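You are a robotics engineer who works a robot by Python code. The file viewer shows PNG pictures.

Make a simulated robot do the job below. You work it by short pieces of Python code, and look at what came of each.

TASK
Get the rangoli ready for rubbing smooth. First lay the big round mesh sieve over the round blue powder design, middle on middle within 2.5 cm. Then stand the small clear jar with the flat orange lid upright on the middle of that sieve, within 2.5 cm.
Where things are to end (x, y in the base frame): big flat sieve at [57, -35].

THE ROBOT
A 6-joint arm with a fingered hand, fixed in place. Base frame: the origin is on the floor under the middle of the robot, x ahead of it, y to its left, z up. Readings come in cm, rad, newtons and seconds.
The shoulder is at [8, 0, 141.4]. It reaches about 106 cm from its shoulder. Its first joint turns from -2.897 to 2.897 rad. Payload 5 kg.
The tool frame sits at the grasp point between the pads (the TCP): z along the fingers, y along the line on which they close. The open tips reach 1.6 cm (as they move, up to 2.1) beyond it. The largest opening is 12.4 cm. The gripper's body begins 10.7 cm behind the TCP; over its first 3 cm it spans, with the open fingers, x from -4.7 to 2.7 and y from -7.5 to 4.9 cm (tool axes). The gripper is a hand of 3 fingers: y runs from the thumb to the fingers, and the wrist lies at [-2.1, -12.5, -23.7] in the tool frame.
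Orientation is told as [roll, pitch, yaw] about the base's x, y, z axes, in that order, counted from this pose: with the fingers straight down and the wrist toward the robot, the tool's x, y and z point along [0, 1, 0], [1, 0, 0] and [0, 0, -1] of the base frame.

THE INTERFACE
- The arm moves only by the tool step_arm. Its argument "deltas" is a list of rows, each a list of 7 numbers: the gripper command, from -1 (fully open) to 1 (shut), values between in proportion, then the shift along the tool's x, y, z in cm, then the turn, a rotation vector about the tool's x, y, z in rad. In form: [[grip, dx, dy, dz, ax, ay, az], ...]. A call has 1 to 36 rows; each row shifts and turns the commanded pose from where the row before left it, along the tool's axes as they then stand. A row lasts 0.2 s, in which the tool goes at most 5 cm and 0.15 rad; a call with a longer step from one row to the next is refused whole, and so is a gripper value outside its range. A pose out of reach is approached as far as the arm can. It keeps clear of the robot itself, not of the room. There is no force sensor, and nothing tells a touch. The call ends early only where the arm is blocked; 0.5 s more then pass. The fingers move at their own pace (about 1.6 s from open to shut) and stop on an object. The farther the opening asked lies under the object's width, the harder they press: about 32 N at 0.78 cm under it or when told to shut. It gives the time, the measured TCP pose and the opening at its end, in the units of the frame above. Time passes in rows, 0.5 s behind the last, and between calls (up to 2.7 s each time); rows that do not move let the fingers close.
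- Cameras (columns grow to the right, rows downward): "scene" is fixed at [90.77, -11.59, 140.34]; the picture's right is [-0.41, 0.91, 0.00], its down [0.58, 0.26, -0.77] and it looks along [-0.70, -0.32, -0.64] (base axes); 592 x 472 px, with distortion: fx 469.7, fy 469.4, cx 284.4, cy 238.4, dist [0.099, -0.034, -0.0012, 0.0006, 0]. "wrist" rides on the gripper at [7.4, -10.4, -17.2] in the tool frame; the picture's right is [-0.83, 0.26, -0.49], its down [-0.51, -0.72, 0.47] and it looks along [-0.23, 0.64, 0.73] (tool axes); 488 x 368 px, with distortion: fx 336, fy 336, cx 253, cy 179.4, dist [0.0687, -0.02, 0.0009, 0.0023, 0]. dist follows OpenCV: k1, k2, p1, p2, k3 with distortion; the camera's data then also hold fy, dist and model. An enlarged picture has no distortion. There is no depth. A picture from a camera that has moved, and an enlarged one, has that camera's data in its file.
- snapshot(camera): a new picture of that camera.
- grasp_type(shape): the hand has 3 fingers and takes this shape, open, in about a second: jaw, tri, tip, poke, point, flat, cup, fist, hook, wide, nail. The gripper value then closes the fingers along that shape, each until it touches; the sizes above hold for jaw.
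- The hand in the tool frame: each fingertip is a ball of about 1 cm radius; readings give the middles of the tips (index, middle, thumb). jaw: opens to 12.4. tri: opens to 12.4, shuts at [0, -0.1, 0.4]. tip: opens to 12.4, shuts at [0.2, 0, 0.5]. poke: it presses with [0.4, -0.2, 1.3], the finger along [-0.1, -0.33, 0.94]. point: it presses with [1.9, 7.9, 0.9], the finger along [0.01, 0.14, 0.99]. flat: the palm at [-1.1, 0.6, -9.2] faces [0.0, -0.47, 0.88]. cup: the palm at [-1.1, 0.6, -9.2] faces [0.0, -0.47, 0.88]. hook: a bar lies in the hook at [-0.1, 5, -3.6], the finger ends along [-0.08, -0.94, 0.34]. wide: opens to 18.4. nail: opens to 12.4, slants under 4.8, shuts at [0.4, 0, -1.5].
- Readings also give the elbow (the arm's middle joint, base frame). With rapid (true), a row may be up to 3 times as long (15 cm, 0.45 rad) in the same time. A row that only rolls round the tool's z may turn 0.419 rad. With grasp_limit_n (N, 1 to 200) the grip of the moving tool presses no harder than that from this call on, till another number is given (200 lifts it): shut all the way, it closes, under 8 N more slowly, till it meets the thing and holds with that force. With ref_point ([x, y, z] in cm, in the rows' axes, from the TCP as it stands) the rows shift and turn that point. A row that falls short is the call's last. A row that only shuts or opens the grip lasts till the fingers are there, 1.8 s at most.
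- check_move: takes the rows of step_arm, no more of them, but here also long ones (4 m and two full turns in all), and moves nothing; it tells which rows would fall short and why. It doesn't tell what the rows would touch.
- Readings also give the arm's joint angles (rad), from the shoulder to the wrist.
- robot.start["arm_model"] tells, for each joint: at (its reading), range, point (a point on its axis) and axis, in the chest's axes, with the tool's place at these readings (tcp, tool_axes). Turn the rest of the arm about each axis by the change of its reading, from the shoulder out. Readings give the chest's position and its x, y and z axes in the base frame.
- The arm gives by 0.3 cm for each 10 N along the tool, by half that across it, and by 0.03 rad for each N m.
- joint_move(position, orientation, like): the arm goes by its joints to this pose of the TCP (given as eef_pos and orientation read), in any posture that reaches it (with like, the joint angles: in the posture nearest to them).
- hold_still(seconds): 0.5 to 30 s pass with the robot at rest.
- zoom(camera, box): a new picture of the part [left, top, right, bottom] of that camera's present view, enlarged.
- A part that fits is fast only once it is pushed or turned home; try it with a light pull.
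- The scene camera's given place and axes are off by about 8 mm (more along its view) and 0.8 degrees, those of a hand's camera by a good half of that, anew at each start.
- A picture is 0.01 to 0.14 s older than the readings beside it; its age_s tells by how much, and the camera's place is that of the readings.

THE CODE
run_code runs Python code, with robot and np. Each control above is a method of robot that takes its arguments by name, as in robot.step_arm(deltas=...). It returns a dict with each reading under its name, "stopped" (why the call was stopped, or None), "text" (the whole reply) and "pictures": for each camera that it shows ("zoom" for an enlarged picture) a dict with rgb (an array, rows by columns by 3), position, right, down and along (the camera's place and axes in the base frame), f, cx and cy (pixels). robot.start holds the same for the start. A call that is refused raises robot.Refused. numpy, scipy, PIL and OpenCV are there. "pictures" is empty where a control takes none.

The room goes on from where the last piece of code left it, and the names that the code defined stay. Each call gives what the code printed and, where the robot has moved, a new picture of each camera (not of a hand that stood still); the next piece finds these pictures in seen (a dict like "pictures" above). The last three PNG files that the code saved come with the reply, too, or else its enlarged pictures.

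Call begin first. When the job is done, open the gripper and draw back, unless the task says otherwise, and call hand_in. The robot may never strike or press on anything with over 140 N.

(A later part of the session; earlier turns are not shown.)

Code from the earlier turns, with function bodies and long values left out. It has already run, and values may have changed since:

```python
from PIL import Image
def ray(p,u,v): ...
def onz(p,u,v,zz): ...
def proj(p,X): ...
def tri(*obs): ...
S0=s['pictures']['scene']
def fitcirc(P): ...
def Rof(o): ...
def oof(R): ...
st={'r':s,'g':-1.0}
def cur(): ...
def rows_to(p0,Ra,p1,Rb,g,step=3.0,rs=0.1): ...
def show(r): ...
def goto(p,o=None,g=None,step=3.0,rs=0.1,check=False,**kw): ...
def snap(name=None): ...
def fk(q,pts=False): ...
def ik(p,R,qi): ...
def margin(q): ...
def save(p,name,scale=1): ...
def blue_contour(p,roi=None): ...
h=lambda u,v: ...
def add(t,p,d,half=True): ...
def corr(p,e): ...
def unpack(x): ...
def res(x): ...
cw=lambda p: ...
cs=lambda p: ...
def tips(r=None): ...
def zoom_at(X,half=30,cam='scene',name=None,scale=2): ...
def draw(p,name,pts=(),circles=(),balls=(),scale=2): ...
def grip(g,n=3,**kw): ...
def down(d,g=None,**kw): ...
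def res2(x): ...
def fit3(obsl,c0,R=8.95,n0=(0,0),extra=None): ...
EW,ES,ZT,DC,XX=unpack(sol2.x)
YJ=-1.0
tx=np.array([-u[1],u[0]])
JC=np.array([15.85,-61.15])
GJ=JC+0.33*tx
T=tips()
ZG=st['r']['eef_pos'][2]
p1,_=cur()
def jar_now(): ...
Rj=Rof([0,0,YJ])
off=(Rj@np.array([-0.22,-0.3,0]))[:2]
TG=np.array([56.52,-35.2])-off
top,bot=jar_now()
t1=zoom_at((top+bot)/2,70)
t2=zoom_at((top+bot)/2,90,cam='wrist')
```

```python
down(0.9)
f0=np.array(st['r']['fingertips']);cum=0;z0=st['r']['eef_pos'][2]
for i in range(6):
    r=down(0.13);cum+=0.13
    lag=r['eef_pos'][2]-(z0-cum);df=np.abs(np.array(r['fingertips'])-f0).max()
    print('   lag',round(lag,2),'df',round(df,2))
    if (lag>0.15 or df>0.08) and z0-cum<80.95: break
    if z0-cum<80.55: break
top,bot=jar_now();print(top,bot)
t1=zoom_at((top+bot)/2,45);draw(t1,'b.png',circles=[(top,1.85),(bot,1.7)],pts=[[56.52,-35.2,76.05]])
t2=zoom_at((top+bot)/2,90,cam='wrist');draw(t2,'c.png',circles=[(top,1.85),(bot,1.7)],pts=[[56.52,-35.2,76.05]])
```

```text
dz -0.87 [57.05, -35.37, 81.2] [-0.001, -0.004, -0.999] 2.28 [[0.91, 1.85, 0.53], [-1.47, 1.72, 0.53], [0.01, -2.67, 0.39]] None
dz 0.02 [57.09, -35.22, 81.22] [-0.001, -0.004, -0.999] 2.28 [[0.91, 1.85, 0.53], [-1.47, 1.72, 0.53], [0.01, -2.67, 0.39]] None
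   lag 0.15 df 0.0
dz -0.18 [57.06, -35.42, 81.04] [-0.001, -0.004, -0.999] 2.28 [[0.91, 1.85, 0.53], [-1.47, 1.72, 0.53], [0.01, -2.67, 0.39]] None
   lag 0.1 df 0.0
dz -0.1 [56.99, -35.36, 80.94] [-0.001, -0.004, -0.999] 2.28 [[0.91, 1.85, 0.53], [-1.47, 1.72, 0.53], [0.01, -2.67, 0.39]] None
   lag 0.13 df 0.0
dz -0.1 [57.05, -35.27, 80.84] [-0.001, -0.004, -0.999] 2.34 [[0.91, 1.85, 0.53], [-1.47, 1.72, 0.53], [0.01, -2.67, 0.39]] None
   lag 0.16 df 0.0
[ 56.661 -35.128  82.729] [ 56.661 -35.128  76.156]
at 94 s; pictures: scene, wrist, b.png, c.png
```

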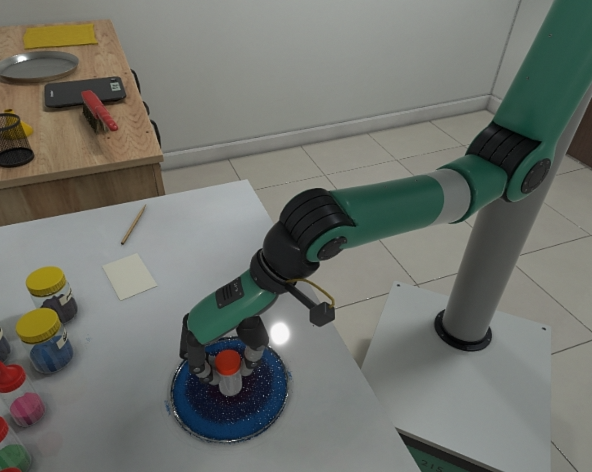

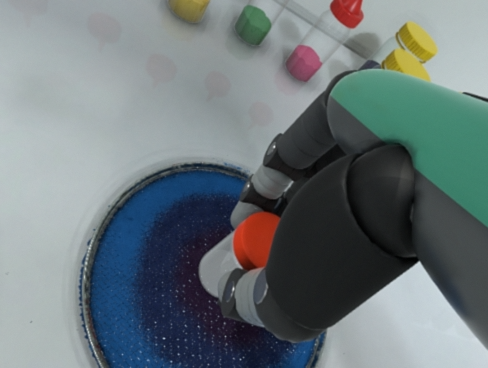

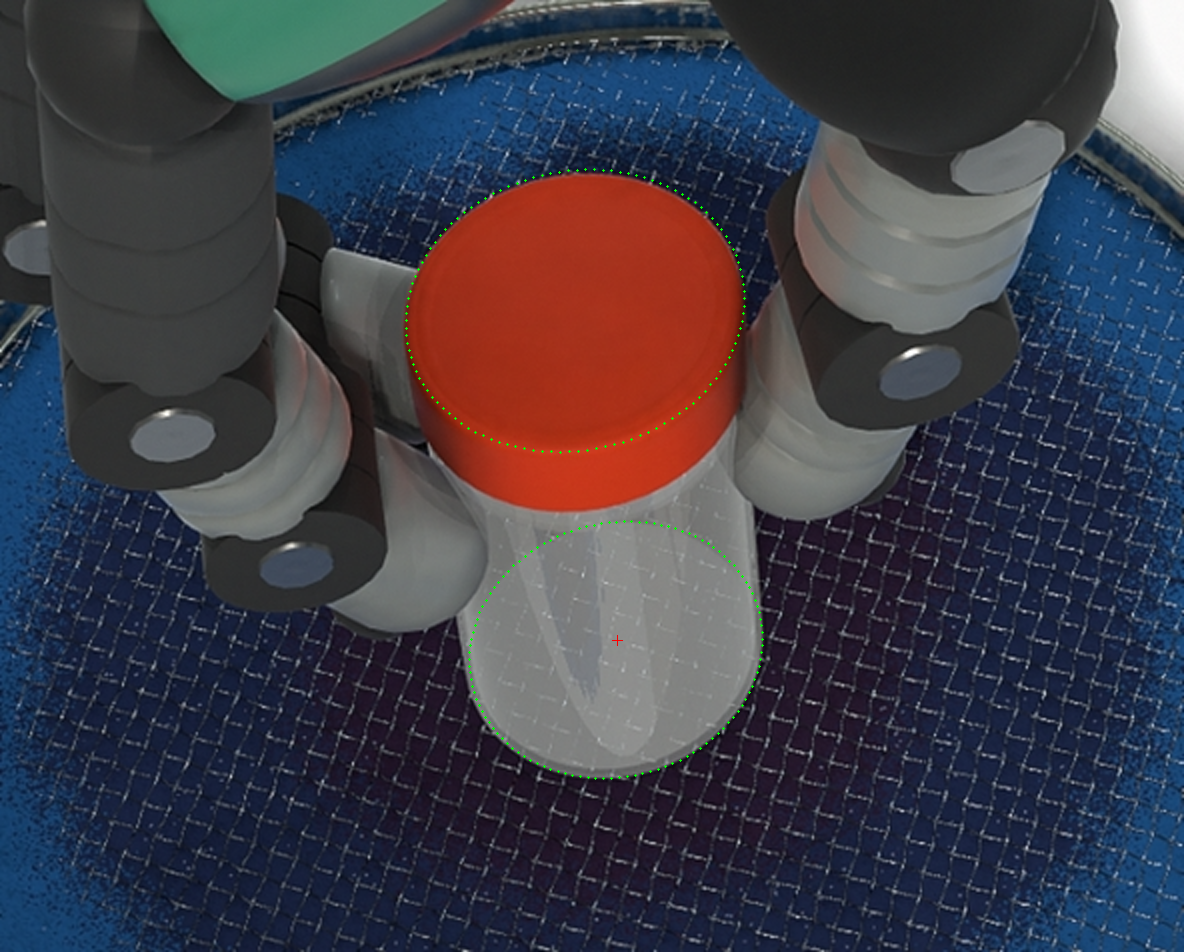

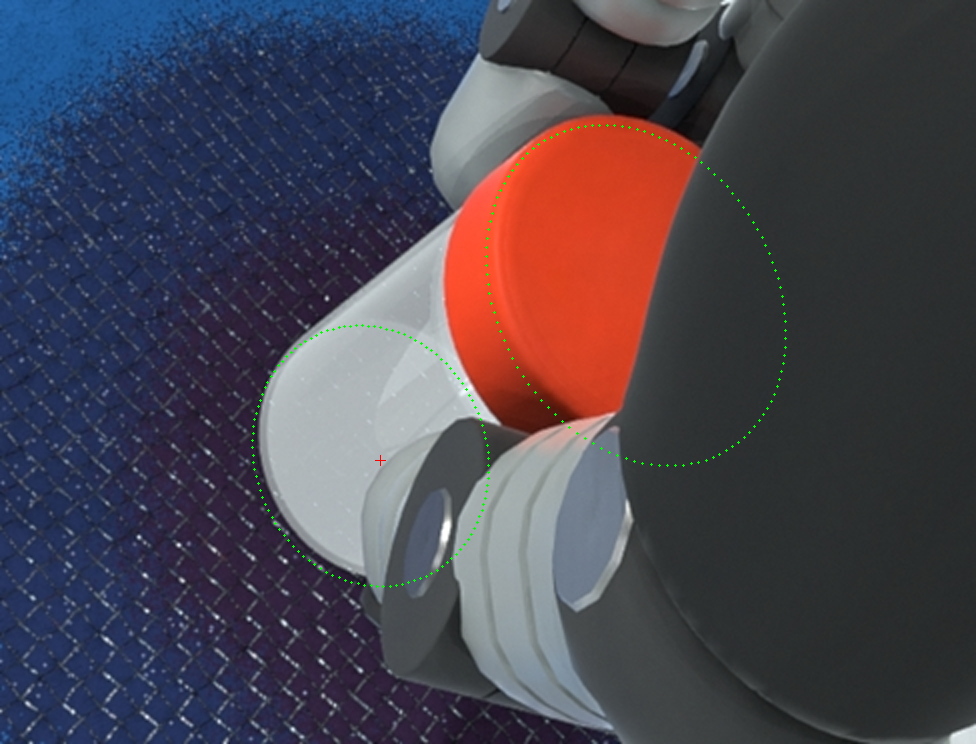

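```python
down(0.1);down(0.1)
r=robot.step_arm(deltas=[[g,0,0,0,0,0,0] for g in [0.6,0.5,0.4,0.3,0.15,0.0,-0.2,-0.3]]);st['r']=r;st['g']=-0.3
print(r['grip_width'],r['fingertips'],r['eef_pos'])
t1=zoom_at([56.5,-35.2,79],60);draw(t1,'b.png',circles=[([56.52,-35.2,82.65],1.85),([56.52,-35.2,76.05],1.7)])
```

```text
dz -0.03 [57.06, -35.28, 80.81] [-0.001, -0.004, -0.999] 2.35 [[0.91, 1.85, 0.53], [-1.47, 1.72, 0.53], [0.01, -2.67, 0.39]] None
dz -0.01 [57.09, -35.3, 80.8] [-0.001, -0.004, -0.999] 2.15 [[0.91, 1.85, 0.53], [-1.61, 1.73, 0.42], [0.01, -2.67, 0.39]] None
8.13 [[0.76, 5.0, 0.54], [-1.58, 5.0, 0.54], [0.04, -5.04, 0.42]] [57.08, -35.42, 80.52]
at 100 s; pictures: scene, wrist, b.png
```

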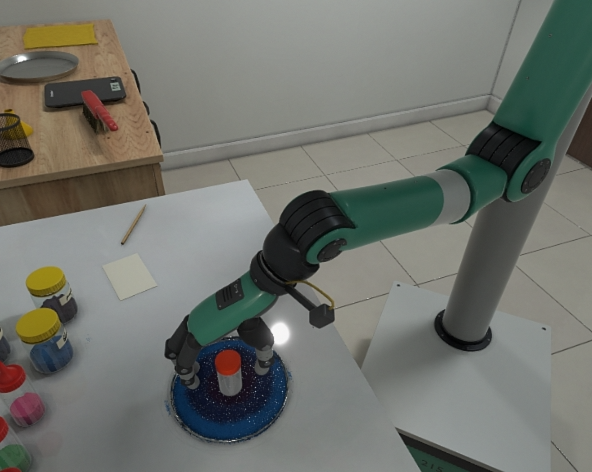

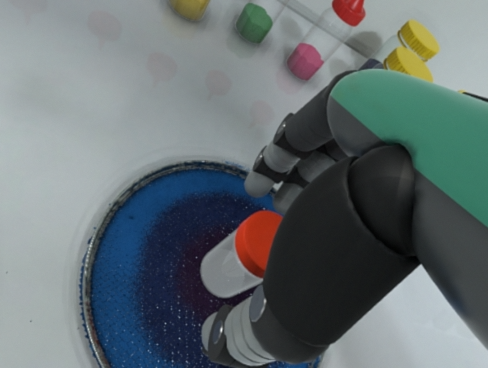

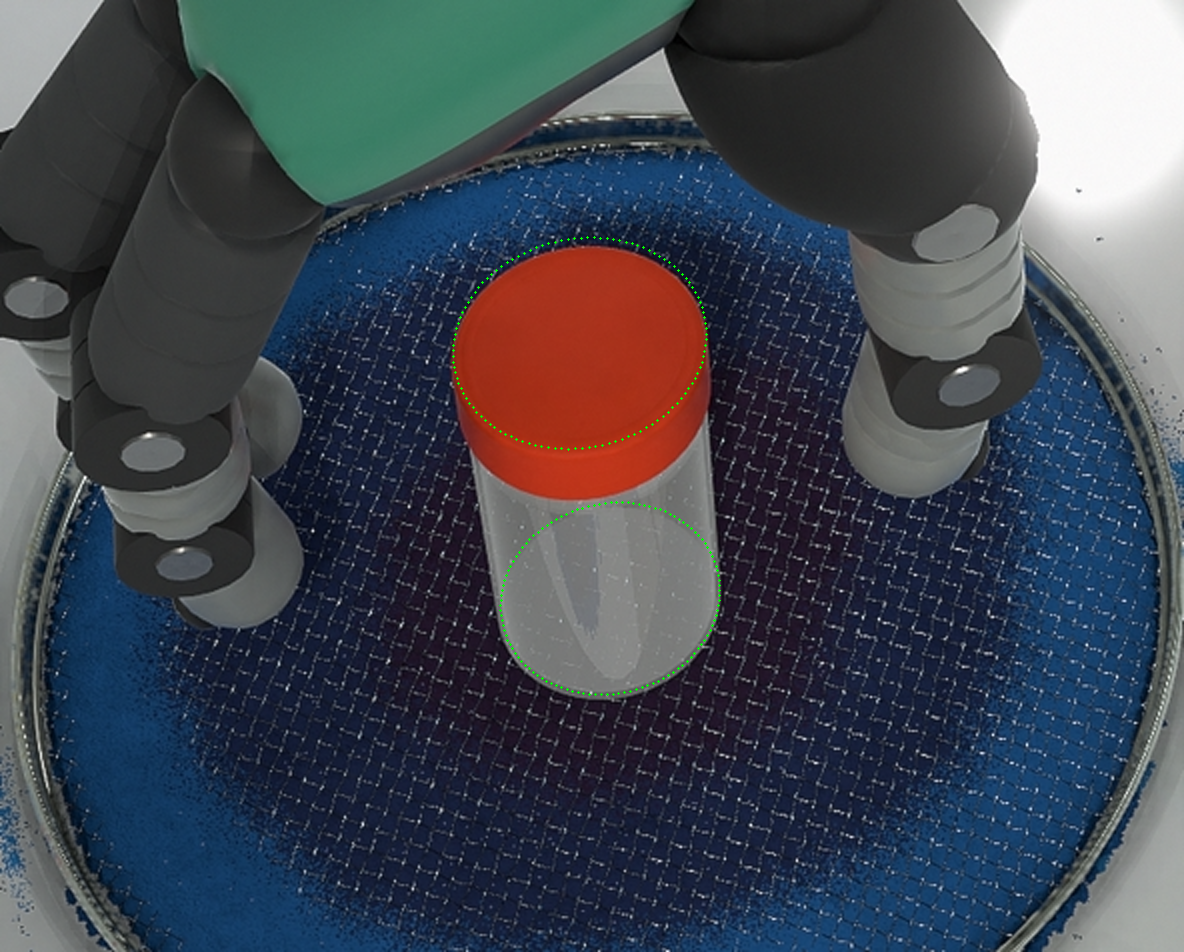

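```python
p1,_=cur()
goto([p1[0],p1[1],93],None,step=1.5)
goto([38,-47,95],[0,0,-0.4],g=-1.0,step=3)
r=robot.hold_still(seconds=2)
t2=zoom_at([56.5,-35.2,78],110,cam='wrist');draw(t2,'b.png',circles=[([56.52,-35.2,82.65],1.85),([56.52,-35.2,ZT+.72],9.0)])
t1=zoom_at([56.5,-35.2,77.5],85);draw(t1,'c.png',circles=[([56.52,-35.2,82.65],1.85),([56.52,-35.2,ZT+.72],9.0)])
a=np.asarray(S0['rgb']).astype(np.uint8);b=np.asarray(robot.snapshot(camera='scene')['pictures']['scene']['rgb']).astype(np.uint8)
Image.fromarray(np.hstack([a,b])).save('a.png')
```

```text
pos [56.99, -35.32, 93.24] ori [-0.008, 0.003, -0.998] w 8.17 stopped None j [0.567, 0.255, 0.0, 1.833, -0.26, -1.494, 0.37]
pos [38.14, -47.05, 94.81] ori [0.003, -0.01, -0.399] w 11.71 stopped None j [1.192, 0.255, 0.0, 1.88, 0.454, -1.635, -0.648]
at 109 s; pictures: scene, wrist, b.png, c.png, a.png
```

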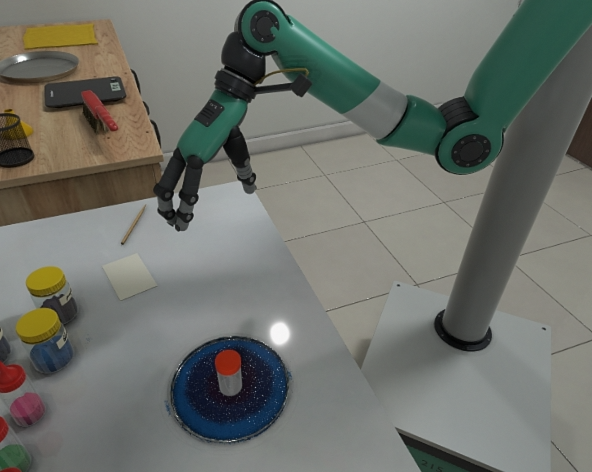

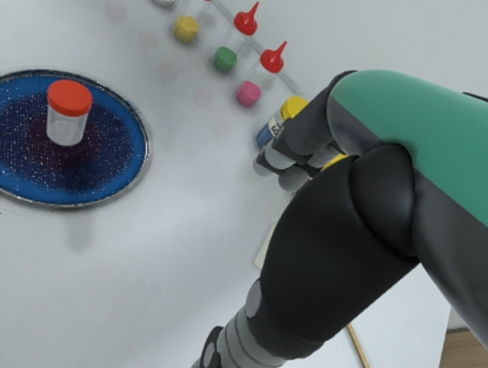

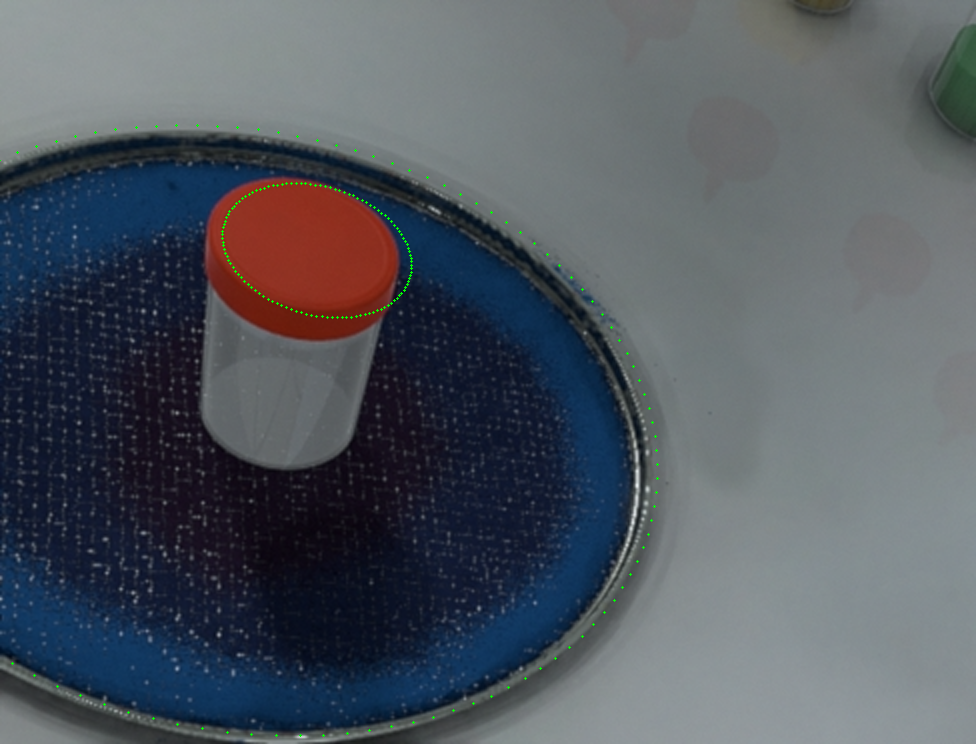

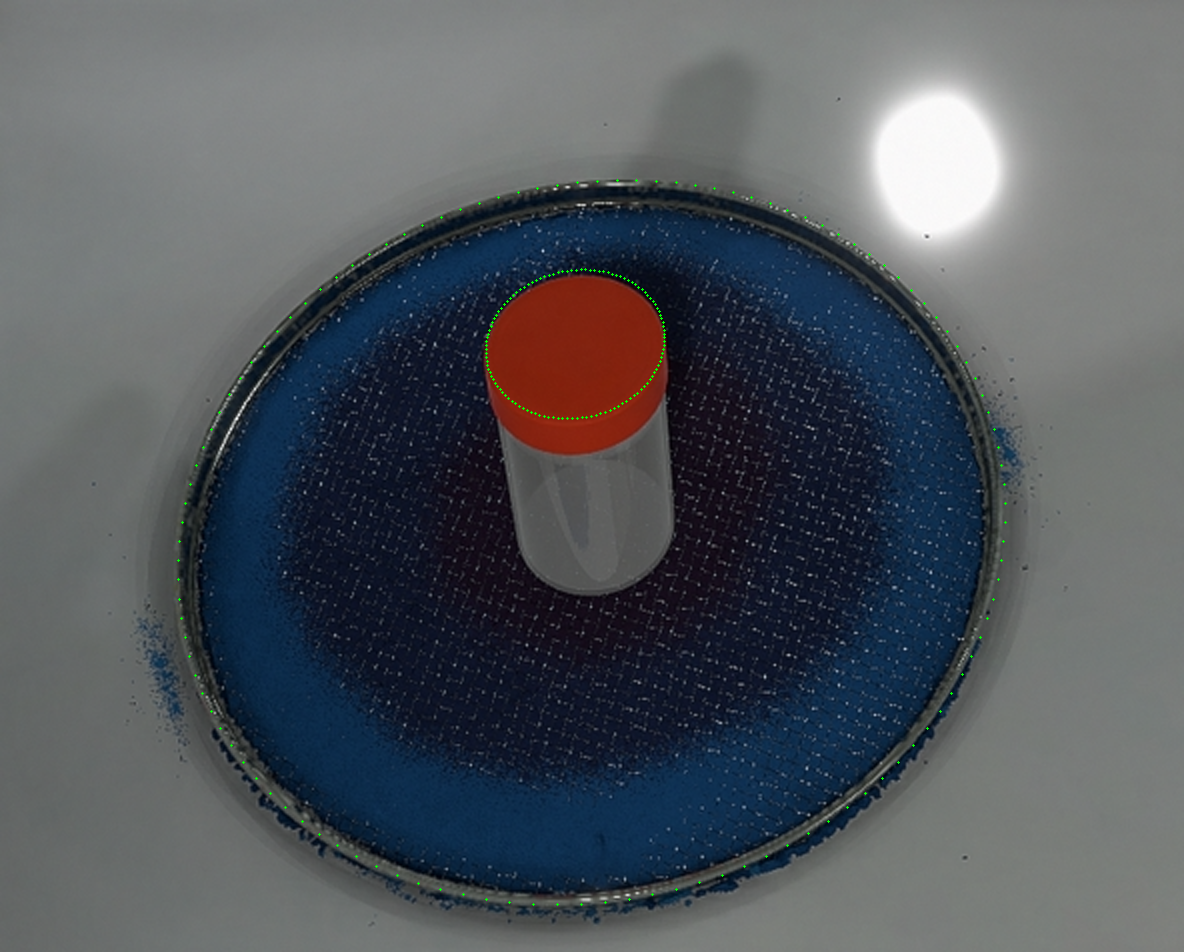

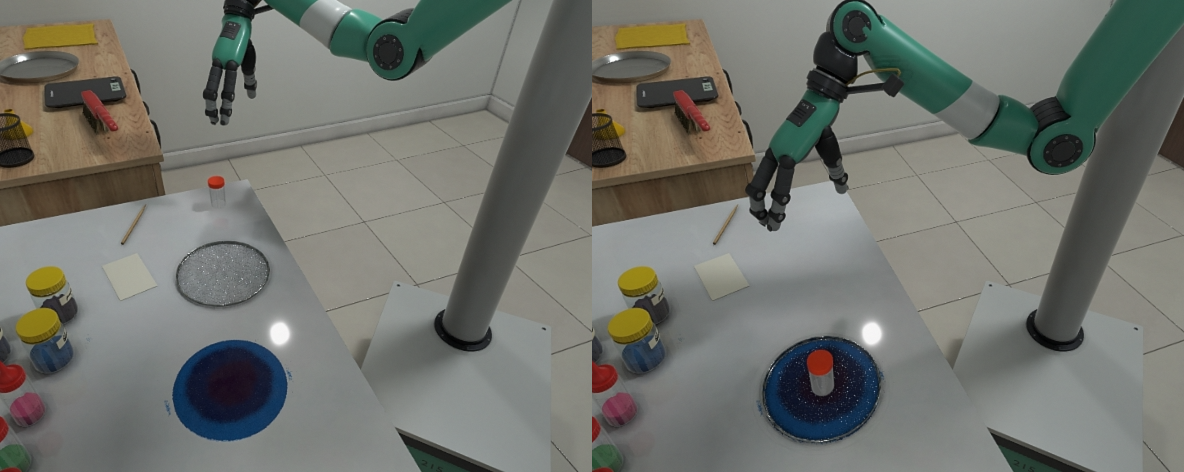

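Request:
hand_in()

```text
Handed in.
```

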